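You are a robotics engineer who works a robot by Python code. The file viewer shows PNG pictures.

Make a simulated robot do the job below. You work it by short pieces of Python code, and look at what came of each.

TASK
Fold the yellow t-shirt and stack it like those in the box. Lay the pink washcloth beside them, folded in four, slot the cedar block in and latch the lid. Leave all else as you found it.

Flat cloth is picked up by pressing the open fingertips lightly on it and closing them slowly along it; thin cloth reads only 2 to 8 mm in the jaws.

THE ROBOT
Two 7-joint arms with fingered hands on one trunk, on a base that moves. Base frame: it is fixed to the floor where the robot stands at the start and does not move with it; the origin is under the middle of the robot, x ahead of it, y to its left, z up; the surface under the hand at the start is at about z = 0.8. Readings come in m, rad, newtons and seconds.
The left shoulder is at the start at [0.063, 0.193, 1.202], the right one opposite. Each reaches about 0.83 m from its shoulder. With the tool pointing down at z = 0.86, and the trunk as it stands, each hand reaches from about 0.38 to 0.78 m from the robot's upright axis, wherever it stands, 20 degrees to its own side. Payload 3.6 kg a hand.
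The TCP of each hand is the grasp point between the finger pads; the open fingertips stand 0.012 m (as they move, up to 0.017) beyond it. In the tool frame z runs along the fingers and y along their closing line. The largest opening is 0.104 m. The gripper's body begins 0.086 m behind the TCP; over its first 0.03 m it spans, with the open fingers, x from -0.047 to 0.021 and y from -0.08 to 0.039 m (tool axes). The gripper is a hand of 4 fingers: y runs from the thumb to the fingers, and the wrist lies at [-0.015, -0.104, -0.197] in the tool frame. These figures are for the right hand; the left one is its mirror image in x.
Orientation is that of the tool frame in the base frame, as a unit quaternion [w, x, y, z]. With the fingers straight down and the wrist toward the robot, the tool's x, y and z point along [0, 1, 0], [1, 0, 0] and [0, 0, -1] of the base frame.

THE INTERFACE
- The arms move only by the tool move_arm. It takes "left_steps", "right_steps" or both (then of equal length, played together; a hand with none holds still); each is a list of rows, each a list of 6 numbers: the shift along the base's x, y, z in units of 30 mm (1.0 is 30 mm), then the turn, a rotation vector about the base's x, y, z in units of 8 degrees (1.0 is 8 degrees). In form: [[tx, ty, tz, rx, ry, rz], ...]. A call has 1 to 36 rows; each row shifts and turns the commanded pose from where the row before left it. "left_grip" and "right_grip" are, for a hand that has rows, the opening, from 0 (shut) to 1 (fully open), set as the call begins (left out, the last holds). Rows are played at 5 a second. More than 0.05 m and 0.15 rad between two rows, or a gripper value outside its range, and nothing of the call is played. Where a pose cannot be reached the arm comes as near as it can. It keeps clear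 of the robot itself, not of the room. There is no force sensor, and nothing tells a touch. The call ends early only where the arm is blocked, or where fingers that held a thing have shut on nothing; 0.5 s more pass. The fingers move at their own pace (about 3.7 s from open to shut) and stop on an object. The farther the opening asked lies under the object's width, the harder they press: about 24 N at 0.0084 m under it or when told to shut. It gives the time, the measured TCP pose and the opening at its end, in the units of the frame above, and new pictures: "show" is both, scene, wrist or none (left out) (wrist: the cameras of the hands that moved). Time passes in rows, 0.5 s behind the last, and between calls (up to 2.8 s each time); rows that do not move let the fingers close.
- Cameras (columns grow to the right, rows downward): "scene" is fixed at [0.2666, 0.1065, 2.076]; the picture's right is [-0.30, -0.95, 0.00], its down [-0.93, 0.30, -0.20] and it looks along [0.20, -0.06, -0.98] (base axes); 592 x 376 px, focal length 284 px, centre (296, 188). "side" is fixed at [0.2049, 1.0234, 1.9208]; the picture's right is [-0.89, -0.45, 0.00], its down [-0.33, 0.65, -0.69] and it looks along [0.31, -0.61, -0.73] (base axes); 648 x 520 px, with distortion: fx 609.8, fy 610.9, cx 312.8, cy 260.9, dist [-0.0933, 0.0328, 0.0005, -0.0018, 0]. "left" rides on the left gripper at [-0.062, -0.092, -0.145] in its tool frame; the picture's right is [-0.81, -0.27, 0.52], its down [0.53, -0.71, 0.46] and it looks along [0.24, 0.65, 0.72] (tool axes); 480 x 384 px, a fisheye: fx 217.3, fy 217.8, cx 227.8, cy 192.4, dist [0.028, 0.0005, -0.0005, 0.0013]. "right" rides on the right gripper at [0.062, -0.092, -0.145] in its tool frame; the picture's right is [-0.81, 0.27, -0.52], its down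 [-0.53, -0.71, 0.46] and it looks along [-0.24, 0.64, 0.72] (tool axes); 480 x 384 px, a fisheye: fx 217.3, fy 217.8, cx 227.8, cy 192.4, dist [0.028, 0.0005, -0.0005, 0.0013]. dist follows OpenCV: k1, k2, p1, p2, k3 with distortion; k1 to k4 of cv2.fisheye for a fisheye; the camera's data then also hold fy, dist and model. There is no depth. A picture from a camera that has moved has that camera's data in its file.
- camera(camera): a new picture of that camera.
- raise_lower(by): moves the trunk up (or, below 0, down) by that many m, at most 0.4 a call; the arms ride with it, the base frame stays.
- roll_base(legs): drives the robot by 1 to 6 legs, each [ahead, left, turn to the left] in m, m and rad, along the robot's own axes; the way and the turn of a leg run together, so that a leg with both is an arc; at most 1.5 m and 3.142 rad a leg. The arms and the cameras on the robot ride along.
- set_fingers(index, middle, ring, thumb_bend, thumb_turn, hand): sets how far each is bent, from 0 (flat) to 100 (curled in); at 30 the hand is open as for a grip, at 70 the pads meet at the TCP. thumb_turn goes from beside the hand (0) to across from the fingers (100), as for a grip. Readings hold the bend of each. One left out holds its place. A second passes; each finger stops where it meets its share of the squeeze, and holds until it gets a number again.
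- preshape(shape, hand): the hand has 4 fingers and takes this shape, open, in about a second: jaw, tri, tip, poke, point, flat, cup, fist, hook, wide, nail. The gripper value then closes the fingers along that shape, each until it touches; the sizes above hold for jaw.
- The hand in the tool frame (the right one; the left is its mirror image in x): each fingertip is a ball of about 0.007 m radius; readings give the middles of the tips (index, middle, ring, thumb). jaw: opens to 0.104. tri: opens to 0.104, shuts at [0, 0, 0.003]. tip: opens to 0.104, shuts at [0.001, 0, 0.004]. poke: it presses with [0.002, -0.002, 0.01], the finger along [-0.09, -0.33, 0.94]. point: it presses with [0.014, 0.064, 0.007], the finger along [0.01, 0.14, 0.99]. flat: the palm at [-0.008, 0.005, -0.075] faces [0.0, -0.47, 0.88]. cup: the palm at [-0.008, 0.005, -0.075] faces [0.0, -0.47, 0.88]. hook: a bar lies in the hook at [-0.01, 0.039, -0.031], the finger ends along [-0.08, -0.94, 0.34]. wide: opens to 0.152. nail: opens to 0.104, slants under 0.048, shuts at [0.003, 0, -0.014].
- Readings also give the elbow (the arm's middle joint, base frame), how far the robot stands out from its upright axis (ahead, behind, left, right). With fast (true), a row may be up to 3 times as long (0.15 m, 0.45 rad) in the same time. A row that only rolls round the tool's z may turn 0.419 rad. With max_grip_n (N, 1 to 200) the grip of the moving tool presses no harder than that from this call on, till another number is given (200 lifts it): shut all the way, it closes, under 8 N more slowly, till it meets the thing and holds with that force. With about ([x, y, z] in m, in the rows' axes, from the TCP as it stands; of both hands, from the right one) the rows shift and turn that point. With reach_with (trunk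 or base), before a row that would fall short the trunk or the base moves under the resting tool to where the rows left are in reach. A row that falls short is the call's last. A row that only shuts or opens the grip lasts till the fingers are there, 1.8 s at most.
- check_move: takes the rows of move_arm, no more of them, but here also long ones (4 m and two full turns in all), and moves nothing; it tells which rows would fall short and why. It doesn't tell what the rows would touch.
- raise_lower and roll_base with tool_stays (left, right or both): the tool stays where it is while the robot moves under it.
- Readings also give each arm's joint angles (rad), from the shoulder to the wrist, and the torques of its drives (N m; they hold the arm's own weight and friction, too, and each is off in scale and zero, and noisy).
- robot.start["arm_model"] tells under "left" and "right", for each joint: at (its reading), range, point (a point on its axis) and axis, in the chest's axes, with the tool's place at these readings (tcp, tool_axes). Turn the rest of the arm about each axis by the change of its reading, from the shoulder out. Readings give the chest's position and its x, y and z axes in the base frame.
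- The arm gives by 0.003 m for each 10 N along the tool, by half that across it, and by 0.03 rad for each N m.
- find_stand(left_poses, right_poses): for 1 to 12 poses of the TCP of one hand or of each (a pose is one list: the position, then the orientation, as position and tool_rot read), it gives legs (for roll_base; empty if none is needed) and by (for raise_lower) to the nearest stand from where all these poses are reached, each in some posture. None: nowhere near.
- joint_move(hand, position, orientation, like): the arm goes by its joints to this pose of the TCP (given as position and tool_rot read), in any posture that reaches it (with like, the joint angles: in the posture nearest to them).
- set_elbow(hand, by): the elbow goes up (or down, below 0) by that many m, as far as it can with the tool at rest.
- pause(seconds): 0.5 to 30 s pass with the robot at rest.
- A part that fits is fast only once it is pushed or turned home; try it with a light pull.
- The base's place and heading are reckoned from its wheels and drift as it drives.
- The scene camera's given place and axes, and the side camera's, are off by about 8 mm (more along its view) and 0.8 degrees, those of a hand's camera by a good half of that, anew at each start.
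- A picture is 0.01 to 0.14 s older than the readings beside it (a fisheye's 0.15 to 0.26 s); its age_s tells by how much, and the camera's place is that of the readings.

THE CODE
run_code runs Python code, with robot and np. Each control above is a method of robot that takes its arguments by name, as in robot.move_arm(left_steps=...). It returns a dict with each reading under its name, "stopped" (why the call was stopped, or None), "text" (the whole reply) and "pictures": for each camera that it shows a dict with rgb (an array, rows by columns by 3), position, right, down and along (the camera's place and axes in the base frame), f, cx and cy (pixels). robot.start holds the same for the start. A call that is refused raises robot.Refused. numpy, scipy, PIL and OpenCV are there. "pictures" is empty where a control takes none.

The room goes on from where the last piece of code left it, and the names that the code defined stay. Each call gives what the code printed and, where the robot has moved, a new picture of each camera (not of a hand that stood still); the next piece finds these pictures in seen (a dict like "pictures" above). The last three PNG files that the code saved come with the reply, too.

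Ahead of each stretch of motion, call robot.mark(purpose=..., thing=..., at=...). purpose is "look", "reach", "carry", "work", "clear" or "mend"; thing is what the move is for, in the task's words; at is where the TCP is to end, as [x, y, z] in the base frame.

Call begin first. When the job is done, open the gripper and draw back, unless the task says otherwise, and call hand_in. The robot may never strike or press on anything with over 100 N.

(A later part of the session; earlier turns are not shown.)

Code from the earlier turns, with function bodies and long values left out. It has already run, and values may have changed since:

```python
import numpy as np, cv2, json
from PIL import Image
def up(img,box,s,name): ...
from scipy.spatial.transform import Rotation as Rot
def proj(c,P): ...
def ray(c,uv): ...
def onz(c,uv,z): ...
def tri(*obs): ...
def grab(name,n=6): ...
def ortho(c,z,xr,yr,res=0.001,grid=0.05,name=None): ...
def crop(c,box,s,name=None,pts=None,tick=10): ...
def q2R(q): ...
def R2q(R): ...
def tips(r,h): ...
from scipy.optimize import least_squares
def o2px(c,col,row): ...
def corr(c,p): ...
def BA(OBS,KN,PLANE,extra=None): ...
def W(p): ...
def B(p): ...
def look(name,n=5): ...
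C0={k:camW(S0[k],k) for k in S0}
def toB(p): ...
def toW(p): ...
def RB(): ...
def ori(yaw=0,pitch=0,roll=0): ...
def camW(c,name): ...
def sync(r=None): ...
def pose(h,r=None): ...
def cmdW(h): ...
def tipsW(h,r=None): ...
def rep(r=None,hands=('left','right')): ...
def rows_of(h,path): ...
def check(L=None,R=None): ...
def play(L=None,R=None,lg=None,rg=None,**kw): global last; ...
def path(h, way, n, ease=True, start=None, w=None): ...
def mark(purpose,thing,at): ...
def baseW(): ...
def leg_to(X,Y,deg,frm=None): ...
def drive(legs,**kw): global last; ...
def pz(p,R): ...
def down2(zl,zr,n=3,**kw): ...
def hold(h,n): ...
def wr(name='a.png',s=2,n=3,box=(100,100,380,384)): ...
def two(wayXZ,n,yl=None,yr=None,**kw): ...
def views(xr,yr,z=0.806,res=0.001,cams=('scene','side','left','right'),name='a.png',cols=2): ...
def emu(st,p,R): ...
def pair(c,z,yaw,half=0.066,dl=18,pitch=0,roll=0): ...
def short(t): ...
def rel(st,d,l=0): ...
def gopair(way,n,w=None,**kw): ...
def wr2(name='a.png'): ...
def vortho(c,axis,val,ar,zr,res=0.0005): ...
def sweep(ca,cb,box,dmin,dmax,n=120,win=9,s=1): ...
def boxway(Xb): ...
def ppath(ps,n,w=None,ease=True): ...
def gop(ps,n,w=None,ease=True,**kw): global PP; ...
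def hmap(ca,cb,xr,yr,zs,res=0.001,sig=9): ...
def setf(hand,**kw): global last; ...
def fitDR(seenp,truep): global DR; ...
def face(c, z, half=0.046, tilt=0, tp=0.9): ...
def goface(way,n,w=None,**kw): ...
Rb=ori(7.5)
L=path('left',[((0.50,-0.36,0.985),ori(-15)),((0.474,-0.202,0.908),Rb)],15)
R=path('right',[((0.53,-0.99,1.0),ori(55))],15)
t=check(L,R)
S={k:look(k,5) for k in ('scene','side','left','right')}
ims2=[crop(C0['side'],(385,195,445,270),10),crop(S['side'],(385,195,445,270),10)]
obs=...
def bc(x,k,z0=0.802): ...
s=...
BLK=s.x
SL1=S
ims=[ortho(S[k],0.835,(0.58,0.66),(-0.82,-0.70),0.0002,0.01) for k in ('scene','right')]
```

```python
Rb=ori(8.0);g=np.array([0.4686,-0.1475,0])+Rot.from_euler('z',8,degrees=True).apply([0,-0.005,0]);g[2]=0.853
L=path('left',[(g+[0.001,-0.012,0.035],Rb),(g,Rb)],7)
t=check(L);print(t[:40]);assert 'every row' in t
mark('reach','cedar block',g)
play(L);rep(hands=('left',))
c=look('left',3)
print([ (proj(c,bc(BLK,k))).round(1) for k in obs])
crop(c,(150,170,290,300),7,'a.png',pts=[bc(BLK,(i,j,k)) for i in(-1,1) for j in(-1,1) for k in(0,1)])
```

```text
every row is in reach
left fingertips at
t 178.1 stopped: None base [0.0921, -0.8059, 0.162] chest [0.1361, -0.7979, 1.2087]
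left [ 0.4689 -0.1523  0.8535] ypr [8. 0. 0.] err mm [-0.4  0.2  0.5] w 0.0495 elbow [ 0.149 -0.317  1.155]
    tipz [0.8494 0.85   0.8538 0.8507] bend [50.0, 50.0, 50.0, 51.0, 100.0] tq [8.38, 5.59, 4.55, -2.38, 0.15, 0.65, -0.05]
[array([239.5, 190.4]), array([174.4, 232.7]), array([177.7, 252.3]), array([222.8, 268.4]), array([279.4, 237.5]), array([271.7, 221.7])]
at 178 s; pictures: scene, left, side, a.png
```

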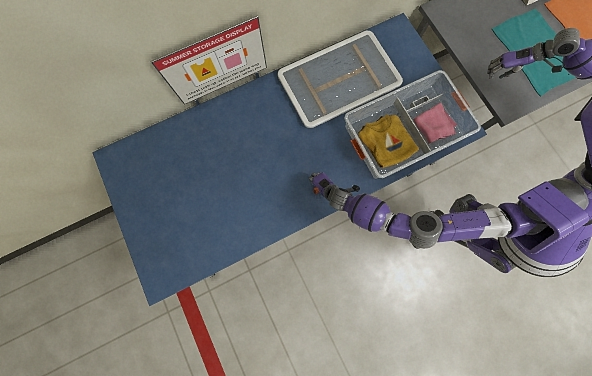

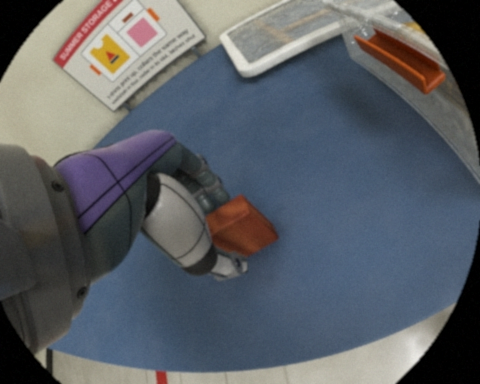

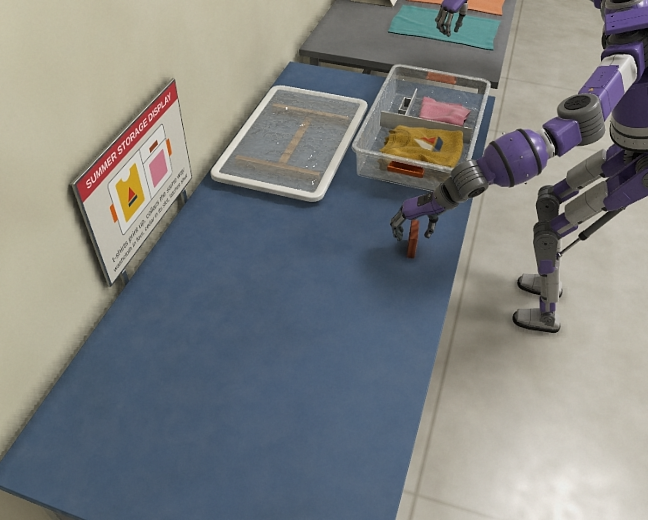

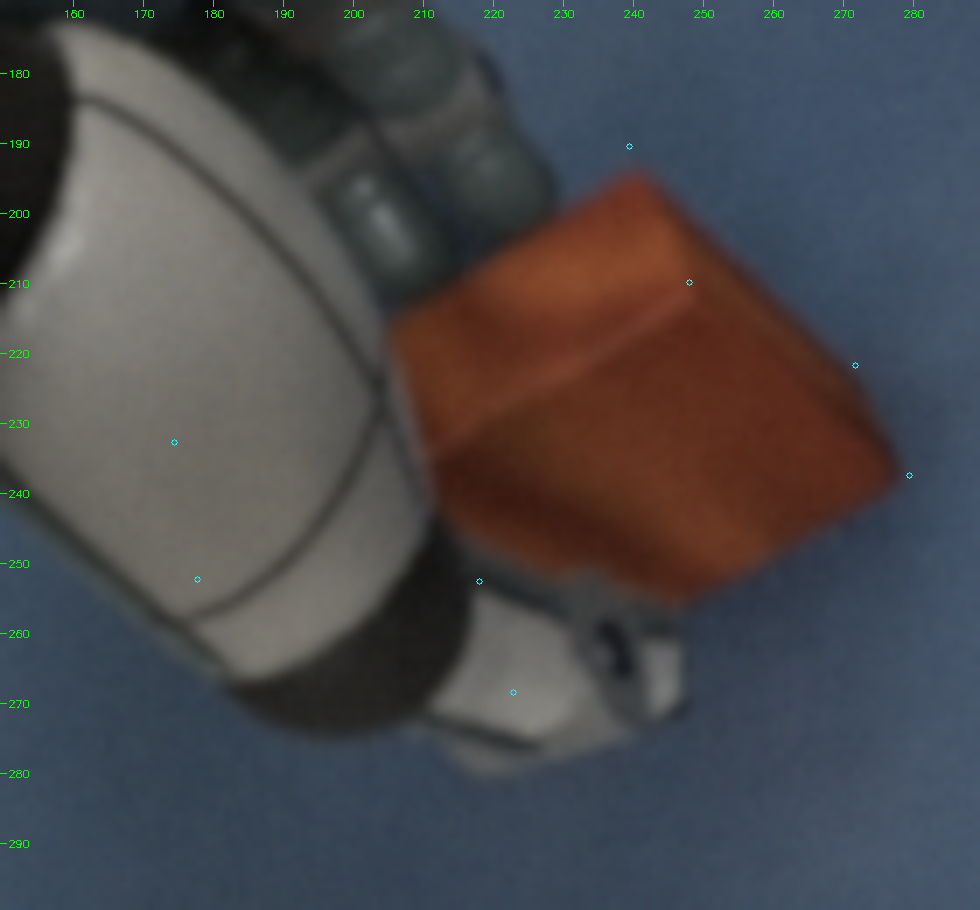

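```python
LAT1=look('left',8)
mark('reach','cedar block',g)
play([cmdW('left')],lg=0.0,max_grip_n=14);rep(hands=('left',))
c=look('left',5);G1=c
crop(c,(150,170,290,300),7,'a.png',pts=[bc(BLK,(i,j,k)) for i in(-1,1) for j in(-1,1) for k in(0,1)])
print(tipsW('left').round(4))
```

```text
t 180.2 stopped: None base [0.0921, -0.8059, 0.162] chest [0.1361, -0.798, 1.2087]
left [ 0.4689 -0.1526  0.8529] ypr [8. 0. 0.] err mm [-0.4 -0.1 -0.1] w 0.0156 elbow [ 0.149 -0.317  1.155]
    tipz [0.8486 0.8493 0.853  0.85  ] bend [64.0, 65.0, 67.0, 64.0, 100.0] tq [8.79, 6.17, 4.37, -2.16, 0.05, 0.59, 0.01]
[[ 0.4843 -0.1553  0.8486]
 [ 0.4817 -0.139   0.8493]
 [ 0.476  -0.1245  0.853 ]
 [ 0.4539 -0.1569  0.85  ]]
at 180 s; pictures: scene, left, side, a.png
```

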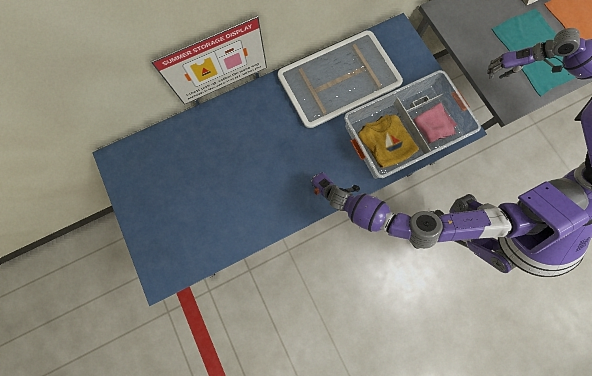

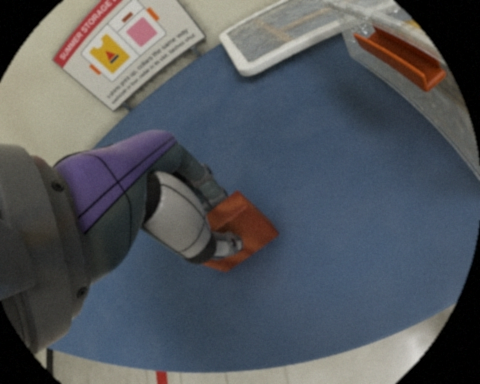

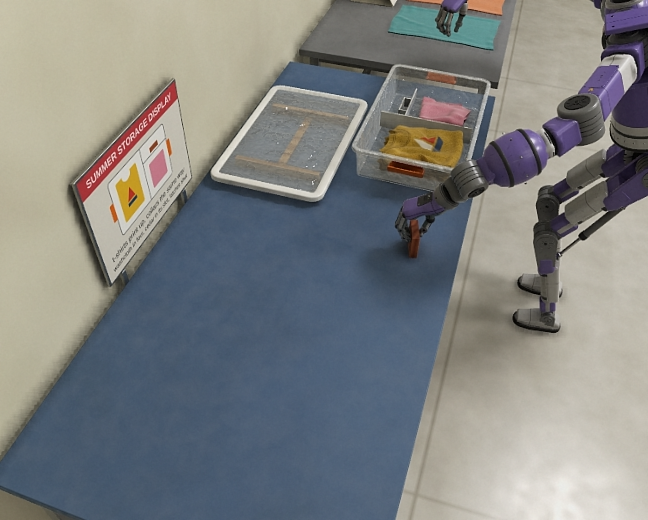

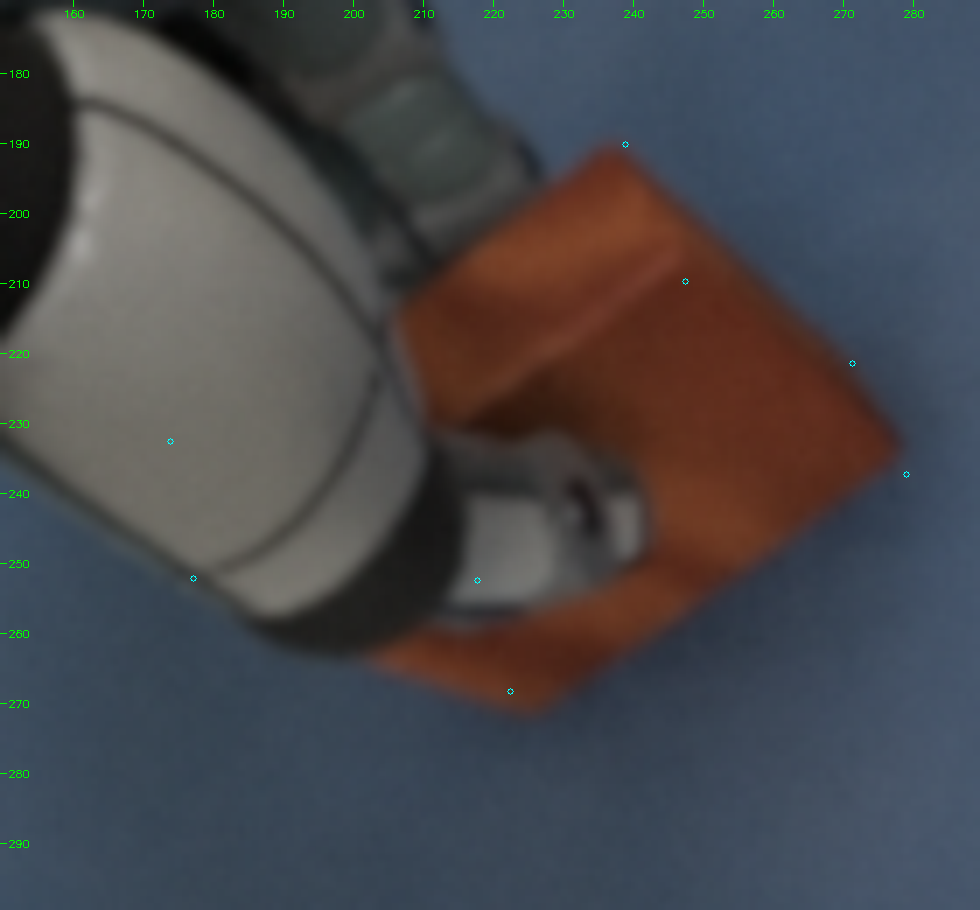

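```python
Rs_=ori(-5.5);hv=np.array([0.620,-0.765,0.912])
L=path('left',[((0.470,-0.160,0.91),Rb),((0.50,-0.27,1.0),ori(5)),((0.575,-0.56,1.0),ori(-1)),((0.616,-0.745,0.965),Rs_),(hv,Rs_)],27)
t=check(L);print(t[:40]);assert 'every row' in t
print(np.array([p for p,_ in L]).round(3)[::2])
mark('carry','cedar block',hv)
play(L);rep(hands=('left',))
S={k:look(k,6) for k in ('scene','side','left','right')}
Image.fromarray(np.hstack([crop(S['left'],(160,160,310,310),6),crop(S['right'],(150,85,250,185),9)])).save('a.png')
```

```text
every row is in reach
left fingertips at
[[ 0.469 -0.153  0.866]
 [ 0.47  -0.158  0.9  ]
 [ 0.473 -0.175  0.939]
 [ 0.486 -0.221  0.982]
 [ 0.503 -0.28   1.   ]
 [ 0.52  -0.344  1.   ]
 [ 0.539 -0.415  1.   ]
 [ 0.558 -0.49   1.   ]
 [ 0.575 -0.561  1.   ]
 [ 0.592 -0.633  0.995]
 [ 0.606 -0.698  0.984]
 [ 0.615 -0.739  0.969]
 [ 0.619 -0.757  0.943]
 [ 0.62  -0.765  0.912]]
t 186.3 stopped: None base [0.0921, -0.8059, 0.162] chest [0.1366, -0.7979, 1.2072]
left [ 0.6197 -0.765   0.912 ] ypr [-5.6  0.   0. ] err mm [-0.3  0.   0. ] w 0.0152 elbow [ 0.345 -0.515  1.17 ]
    tipz [0.9084 0.9081 0.9112 0.9093] bend [64.0, 65.0, 67.0, 64.0, 100.0] tq [17.6, 0.28, 6.93, -0.63, -0.74, 0.51, -0.02]
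at 186 s; pictures: scene, left, side, a.png
```

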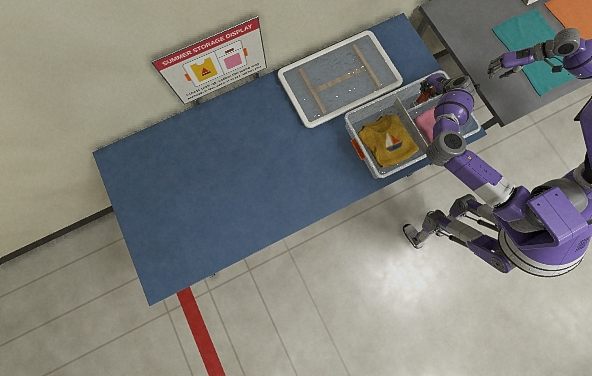

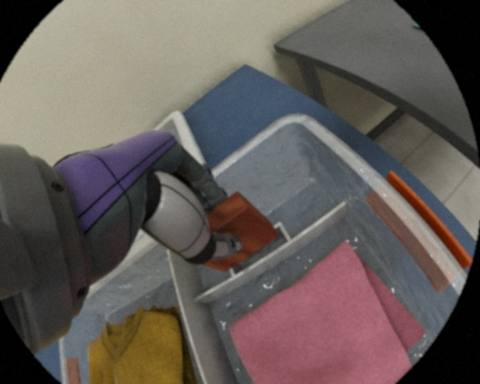

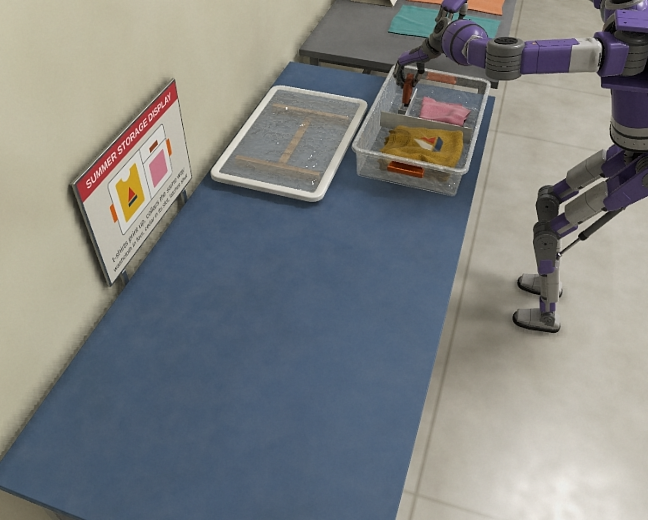

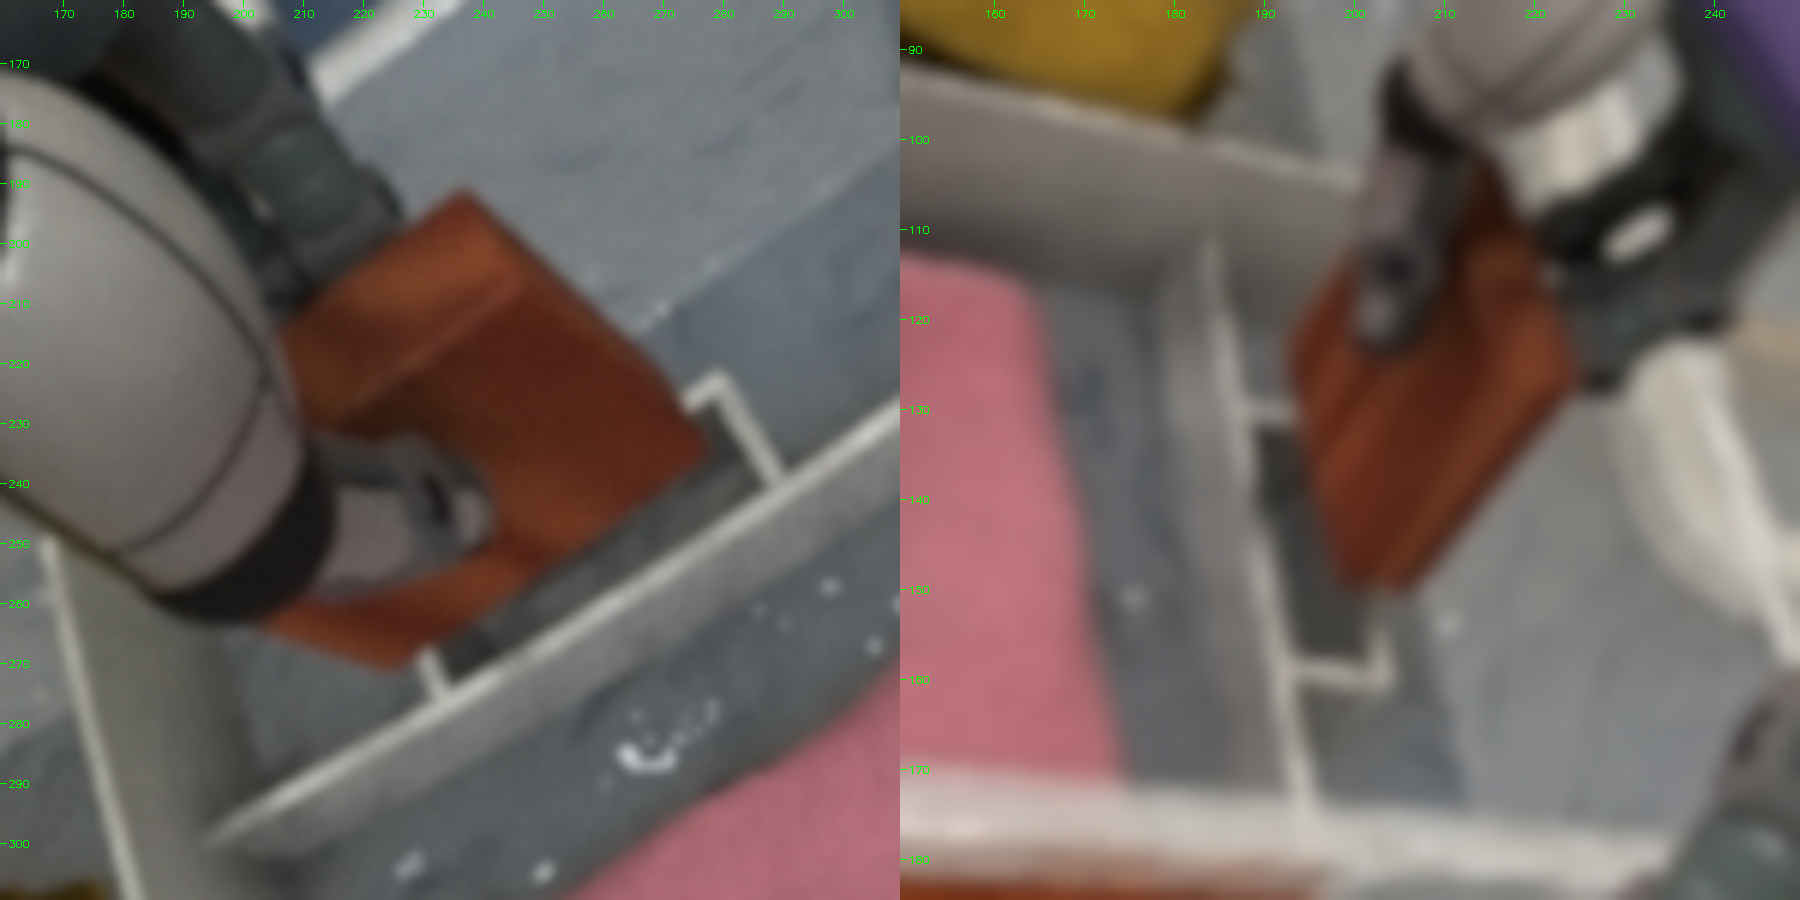

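```python
cl,cr=S['left'],S['right']
print('slot NL',tri((cl,(233.3,276)),(cr,(187.5,129.7))))
print('slot NR',tri((cl,(289.5,240)),(cr,(192.3,158.6))))
print('slot FR',tri((cl,(279.3,222.8)),(cr,(203.8,160))))
print('blk NL',tri((cl,(225.3,272)),(cr,(192.3,123.5))))
print('blk NR',tri((cl,(278,235)),(cr,(198.7,150))))
print('blk FR',tri((cl,(269,221)),(cr,(206.5,150.7))))
print('blk top FR',tri((cl,(236.8,190.5)),(cr,(225.5,126))))
for z in (0.83,0.835,0.84):
    print(z,[onz(cl,u,z).round(4)[:2] for u in ((233.3,276),(289.5,240),(279.3,222.8))])
ol={(1,-1,1):(236.8,190.5),(-1,-1,1):(246.5,206),(-1,-1,0):(278,235),(-1,1,0):(225.3,272)}
orr={(-1,1,0):(192.3,123.5),(-1,-1,0):(198.7,150),(1,-1,0):(206.5,150.7),(1,-1,1):(225.5,126)}
def bc6(x,k,d=(0.0185,0.068,0.0685)): return x[:3]+Rot.from_euler('ZYX',x[3:6]).apply([k[0]*d[0]/2,k[1]*d[1]/2,k[2]*d[2]])
s=least_squares(lambda x:np.concatenate([proj(cl,bc6(x,k))-np.array(v) for k,v in ol.items()]+[proj(cr,bc6(x,k))-np.array(v)+x[6:8] for k,v in orr.items()]),[0.62,-0.76,0.86,0,0,0,0,0])
print(s.x[:3],np.degrees(s.x[3:6]),s.x[6:],s.fun.round(1))
```

```text
slot NL (array([ 0.6082, -0.722 ,  0.8362]), [0.002, 0.002])
slot NR (array([ 0.6069, -0.7979,  0.8365]), [0.0023, 0.0023])
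slot FR (array([ 0.6309, -0.799 ,  0.838 ]), [0.0018, 0.0018])
blk NL (array([ 0.6073, -0.7259,  0.8602]), [0.0015, 0.0015])
blk NR (array([ 0.61  , -0.7932,  0.8592]), [0.0014, 0.0014])
blk FR (array([ 0.6271, -0.793 ,  0.8607]), [0.0022, 0.0022])
blk top FR (array([ 0.6242, -0.7942,  0.9337]), [0.0011, 0.0011])
0.83 [array([ 0.6128, -0.7196]), array([ 0.612 , -0.7978]), array([ 0.6371, -0.7986])]
0.835 [array([ 0.6107, -0.7218]), array([ 0.6099, -0.7982]), array([ 0.6344, -0.799 ])]
0.84 [array([ 0.6086, -0.7239]), array([ 0.6079, -0.7987]), array([ 0.6318, -0.7994])]
[ 0.6189 -0.76    0.8608] [ 1.4408  0.5477 -0.4893] [-1.7428 -0.4771] [-0.3 -0.3 -0.   0.5  0.4 -0.3 -0.1 -0.  -0.3 -0.3 -0.2 -0.6  0.4 -0.2  0.1  1.1]
at 186 s; pictures: none, as the robot has not moved
```

```python
Rs_=ori(-7.8,-0.3,0.3);p1=np.array([0.6222,-0.7653,0.895]);p2=p1.copy();p2[2]=0.879
L=path('left',[(p1,Rs_),(p2,Rs_)],7)
mark('carry','cedar block',(p1[0],p1[1],0.856))
play(L);rep(hands=('left',))
S={k:look(k,4) for k in ('left','right')}
Image.fromarray(np.hstack([crop(S['left'],(160,160,310,310),6),crop(S['right'],(150,85,250,185),9)])).save('a.png')
```

```text
t 188.1 stopped: None base [0.0921, -0.8059, 0.162] chest [0.1355, -0.798, 1.2073]
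left [ 0.6232 -0.7651  0.887 ] ypr [-7.6 -0.7  0.3] err mm [1.  0.2 8. ] w 0.0133 elbow [ 0.344 -0.519  1.155]
    tipz [0.8832 0.8835 0.8872 0.884 ] bend [65.0, 65.0, 68.0, 64.0, 100.0] tq [10.56, -0.63, 2.13, -0.41, 0.11, -0.11, -0.07]
at 188 s; pictures: scene, left, side, a.png
```

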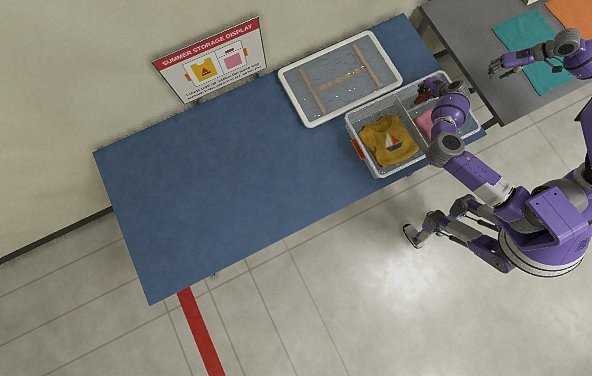

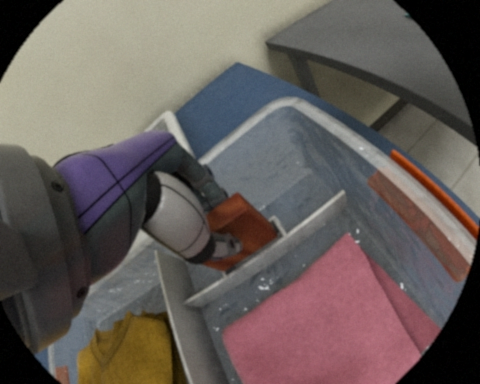

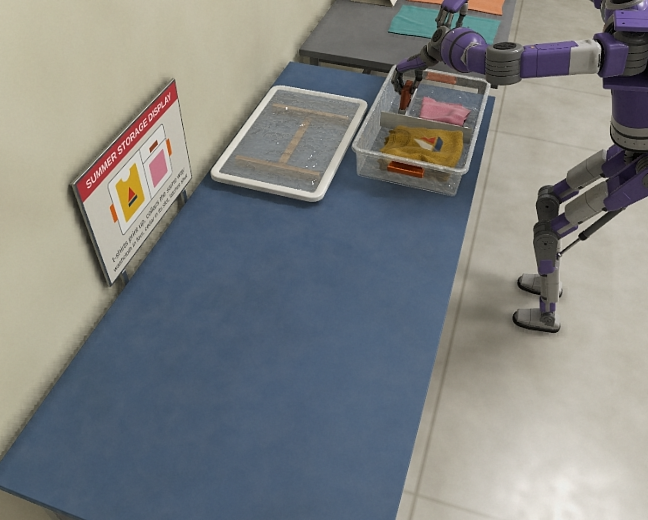

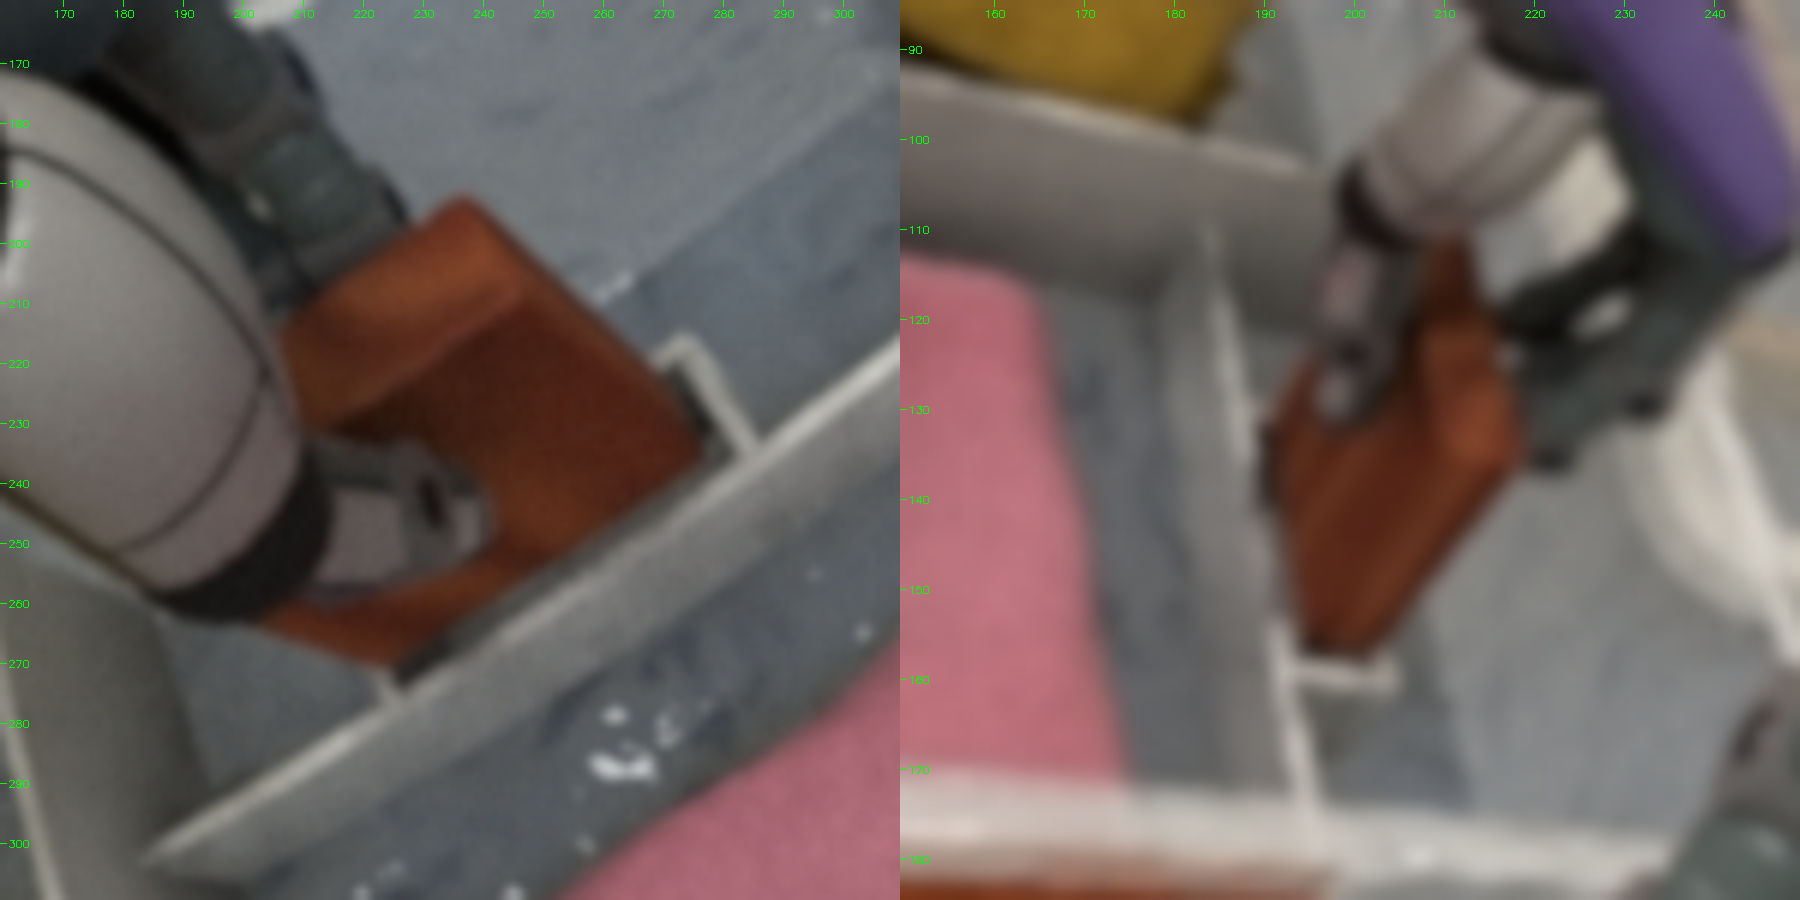

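```python
S={k:look(k,10) for k in ('left','right')}
ims=[ortho(S[k],0.836,(0.595,0.645),(-0.81,-0.71),0.0001,0.005) for k in ('left','right')]
Image.fromarray(np.vstack(ims)).save('a.png')
ims=[ortho(SL1['right'],0.836,(0.595,0.645),(-0.81,-0.71),0.0001,0.005),ortho(cl,0.836,(0.595,0.645),(-0.81,-0.71),0.0001,0.005)]
Image.fromarray(np.vstack(ims)).save('b.png')
```

```text
at 188 s; pictures: a.png, b.png
```

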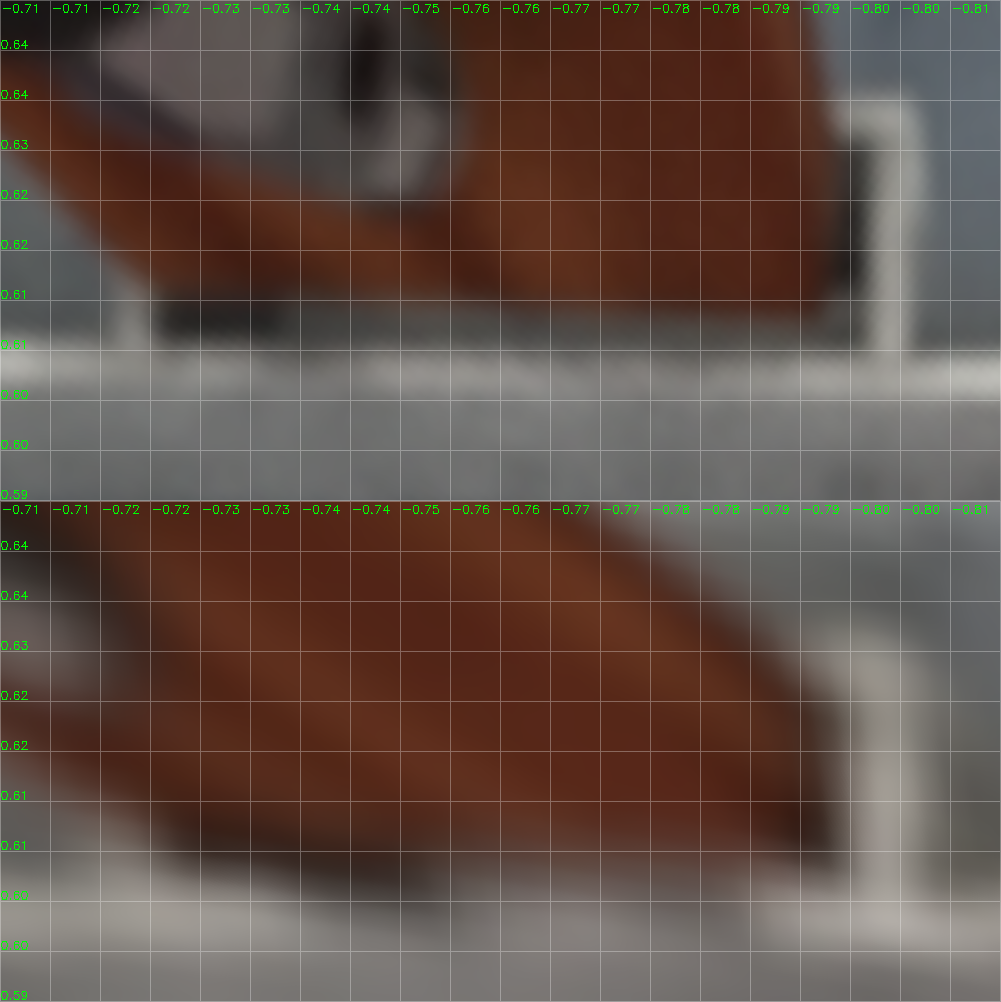

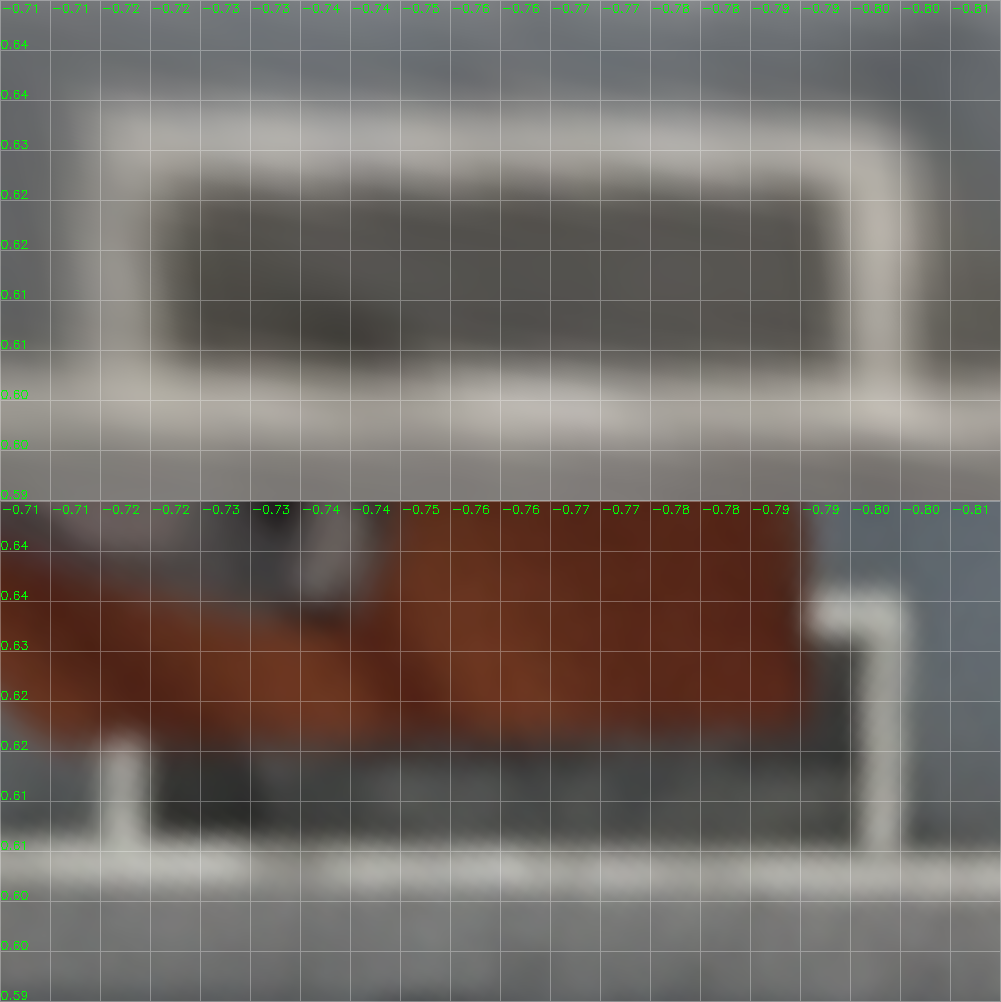

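```python
Rs_=ori(-6.3,-0.3,0.3);p1=np.array([0.6205,-0.7670,0.8895]);p2=p1.copy();p2[2]=0.880
L=[(np.array([0.6222,-0.7653,0.8885]),ori(-7.6,-0.3,0.3)),(p1,Rs_),(p1,Rs_),((p1+p2)/2,Rs_),(p2,Rs_)]
mark('mend','cedar block',(p1[0],p1[1],0.856))
play(L);rep(hands=('left',))
e=pose('left')[0][2]-p2[2]
if e<0.002:
    p3=p2.copy();p3[2]=0.856
    mark('carry','cedar block',p3)
    play(path('left',[(p3,Rs_)],5));rep(hands=('left',))
S={k:look(k,4) for k in ('left','right')}
Image.fromarray(np.hstack([crop(S['left'],(160,160,310,310),6),crop(S['right'],(150,85,250,185),9)])).save('a.png')
```

```text
t 189.6 stopped: None base [0.0921, -0.8059, 0.162] chest [0.1364, -0.7981, 1.2069]
left [ 0.621  -0.7681  0.8826] ypr [-6.3 -0.4  0.6] err mm [ 0.5 -1.1  2.6] w 0.0133 elbow [ 0.346 -0.522  1.156]
    tipz [0.8787 0.8791 0.8831 0.8797] bend [64.0, 65.0, 67.0, 64.0, 100.0] tq [15.35, 0.22, 5.03, -1.09, -0.59, -0.02, -0.02]
at 190 s; pictures: scene, left, side, a.png
```

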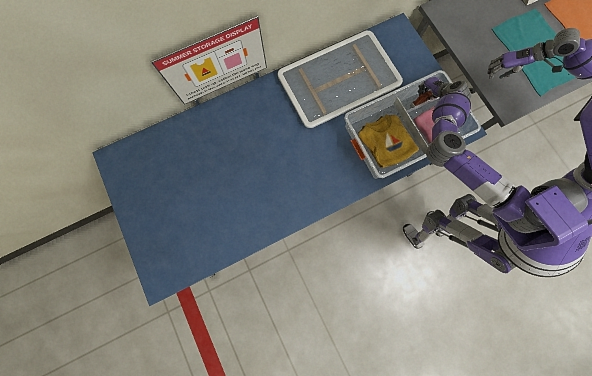

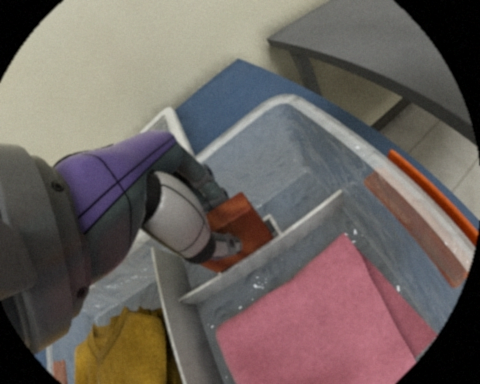

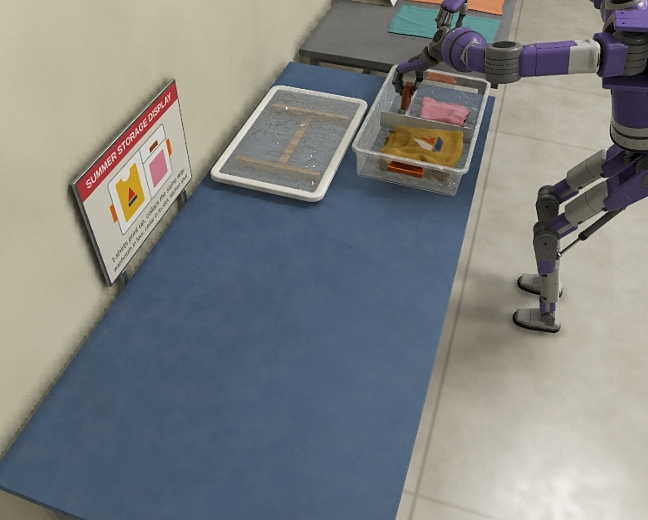

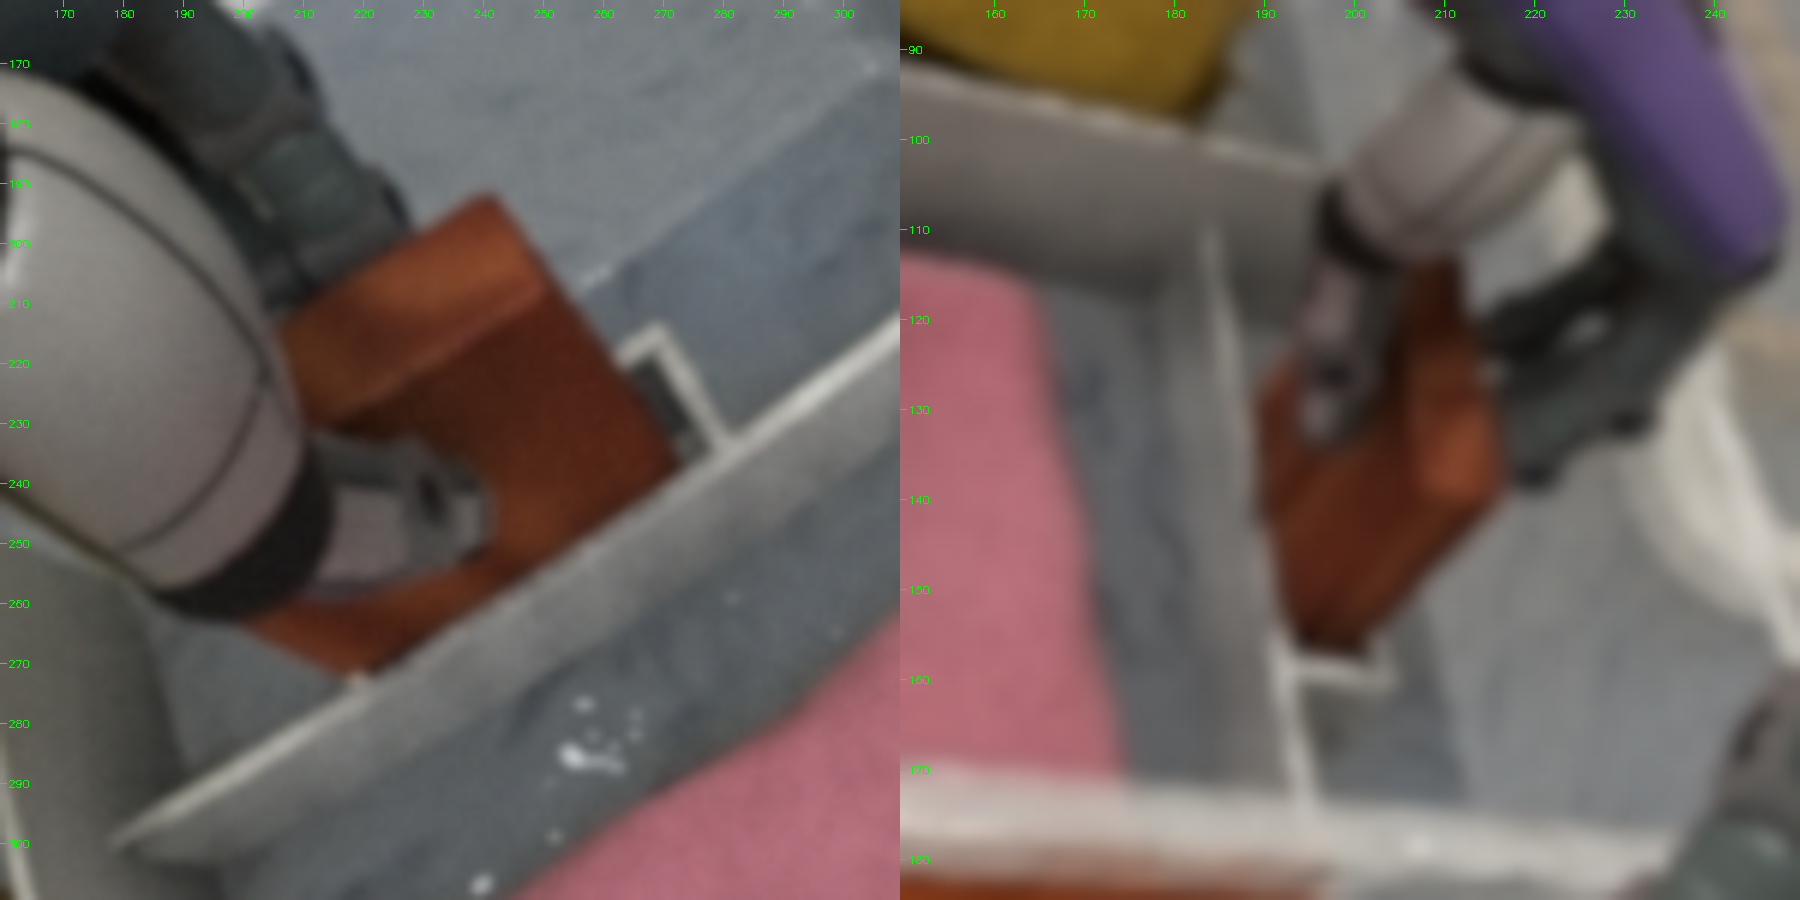

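```python
S={k:look(k,10) for k in ('left','right')};cl,cr=S['left'],S['right']
ol={(1,-1,1):(240.7,190.7),(-1,-1,1):(250.7,207),(-1,1,0):(217.3,273)}
orr={(-1,1,0):(189,128.8),(1,-1,1):(217.3,138.5)}
def linres(c,a,b,uv):
    pa,pb=proj(c,a),proj(c,b);pm=proj(c,(a+b)/2);d=(pb-pa)/np.linalg.norm(pb-pa)
    ps=proj(c,np.linspace(a-(b-a)*.2,b+(b-a)*.2,200));i=np.argmin(np.linalg.norm(ps-uv,axis=1));return [np.cross(d,np.array(uv)-ps[i])]
def f(x):
    r=[proj(cl,bc6(x,k))-np.array(v) for k,v in ol.items()]+[proj(cr,bc6(x,k))-np.array(v)+[-1.74,-0.48] for k,v in orr.items()]
    r+=[linres(cl,bc6(x,(-1,-1,1)),bc6(x,(-1,-1,0)),(273,236.5)),linres(cl,bc6(x,(1,-1,1)),bc6(x,(1,1,1)),(206,214.3)),linres(cl,bc6(x,(-1,1,1)),bc6(x,(-1,1,0)),(200,264))]
    return np.concatenate(r)
s=least_squares(f,[0.62,-0.76,0.832,0,0,0],diff_step=1e-3)
print(s.x[:3],np.degrees(s.x[3:6]),s.fun.round(1))
for k in ((-1,1,0),(1,1,0),(-1,-1,0),(1,-1,0)): print(k,bc6(s.x,k).round(4))
for u in ((219.5,274.3),(281,234.5),(269,215.3)): print(onz(cl,u,0.836).round(4))
crop(cl,(180,170,300,290),8,'a.png',pts=[bc6(s.x,(i,j,k)) for i in(-1,1) for j in(-1,1) for k in(0,1)])
print(tipsW('left').round(4))
```

```text
[ 0.6203 -0.7582  0.8363] [-0.8129 -1.639   6.2046] [-0.2 -0.4  0.1  0.7  0.2 -0.3 -0.   0.5 -0.2  1.3  0.2 -1.  -1.2]
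(-1, 1, 0) [ 0.6114 -0.7243  0.8397]
(1, 1, 0) [ 0.6299 -0.7245  0.8402]
(-1, -1, 0) [ 0.6107 -0.7919  0.8323]
(1, -1, 0) [ 0.6292 -0.7921  0.8329]
[ 0.6104 -0.7238  0.836 ]
[ 0.6083 -0.7995  0.836 ]
[ 0.6336 -0.8     0.836 ]
[[ 0.6358 -0.7758  0.8787]
 [ 0.635  -0.7589  0.8791]
 [ 0.6362 -0.7425  0.8831]
 [ 0.6049 -0.7672  0.8797]]
at 190 s; pictures: a.png
```

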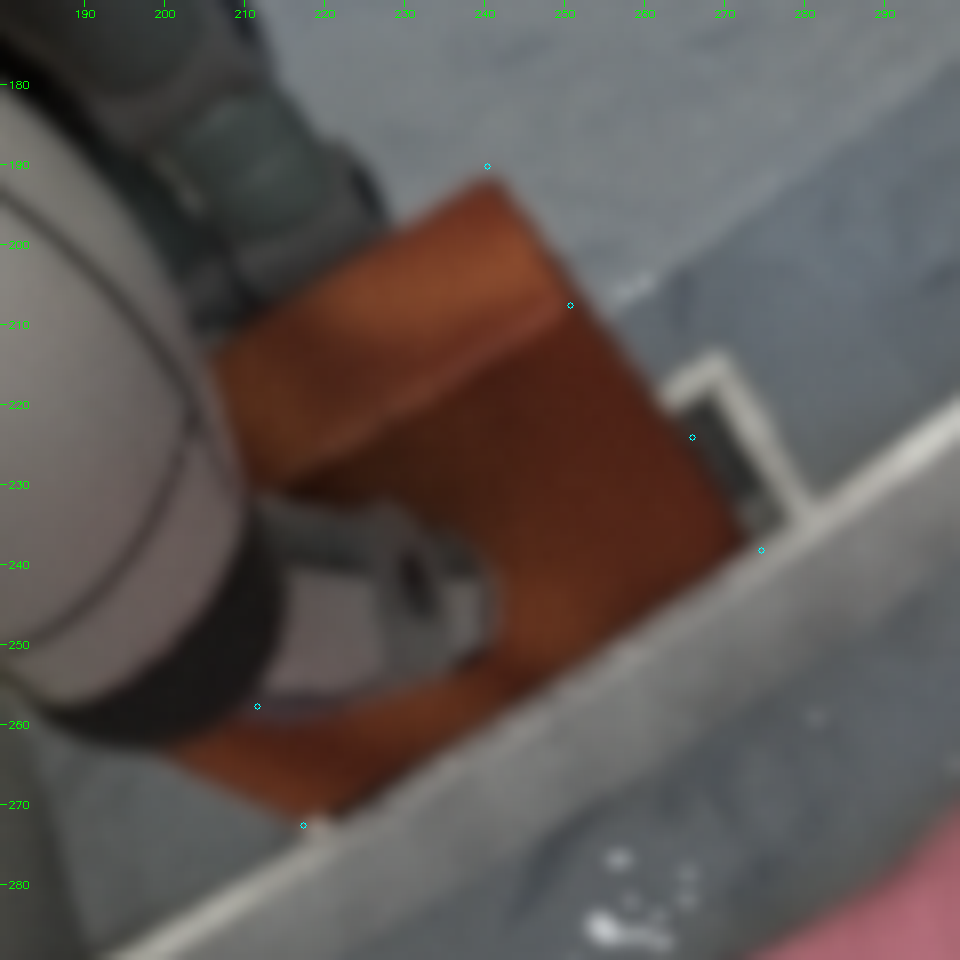

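```python
p,Rn=pose('left');b=np.array([0.6203,-0.7582,0.835]);Rn=ori(-6.3,-0.3,0.4)
def bp(d,a):
    Q=Rot.from_euler('x',a,degrees=True);return (b+np.array(d)+Q.apply(p-b),Q*Rn)
L=[bp((0,0,0.002),0),bp((0.0003,-0.002,0.0025),0),bp((0.0005,-0.0043,0.002),-0.5),bp((0.0005,-0.0043,-0.001),-2),bp((0.0005,-0.004,-0.005),-4),bp((0.0005,-0.0037,-0.010),-5.5)]
mark('mend','cedar block',bp((0.0005,-0.0037,-0.028),-6)[0])
play(L);rep(hands=('left',))
e=pose('left')[0][2]-L[-1][0][2]
if e<0.0018:
    q=bp((0.0005,-0.0037,-0.0285),-6)
    mark('carry','cedar block',q[0])
    play(path('left',[q],4));rep(hands=('left',))
S={k:look(k,4) for k in ('left','right')}
Image.fromarray(np.hstack([crop(S['left'],(160,160,310,310),6),crop(S['right'],(150,85,250,185),9)])).save('a.png')
```

```text
t 191.2 stopped: None base [0.0921, -0.8059, 0.162] chest [0.1366, -0.7977, 1.2068]
left [ 0.6215 -0.7666  0.8738] ypr [-6.3 -0.8 -5. ] err mm [0.  0.6 0.5] w 0.0133 elbow [ 0.34  -0.508  1.144]
    tipz [0.8709 0.8692 0.8717 0.8709] bend [64.0, 65.0, 67.0, 64.0, 100.0] tq [17.05, -0.8, 7.05, -0.43, -0.63, 0.71, 0.01]
t 192.5 stopped: None base [0.0921, -0.8059, 0.162] chest [0.1365, -0.798, 1.2069]
left [ 0.6213 -0.7666  0.8564] ypr [-6.4 -1.1 -5.6] err mm [-0.2  0.1  1.5] w 0.0133 elbow [ 0.338 -0.51   1.133]
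    tipz [0.8537 0.8518 0.8541 0.8534] bend [64.0, 65.0, 67.0, 64.0, 100.0] tq [16.49, -0.12, 5.5, -0.3, -0.57, 0.18, 0.03]
at 192 s; pictures: scene, left, side, a.png
```

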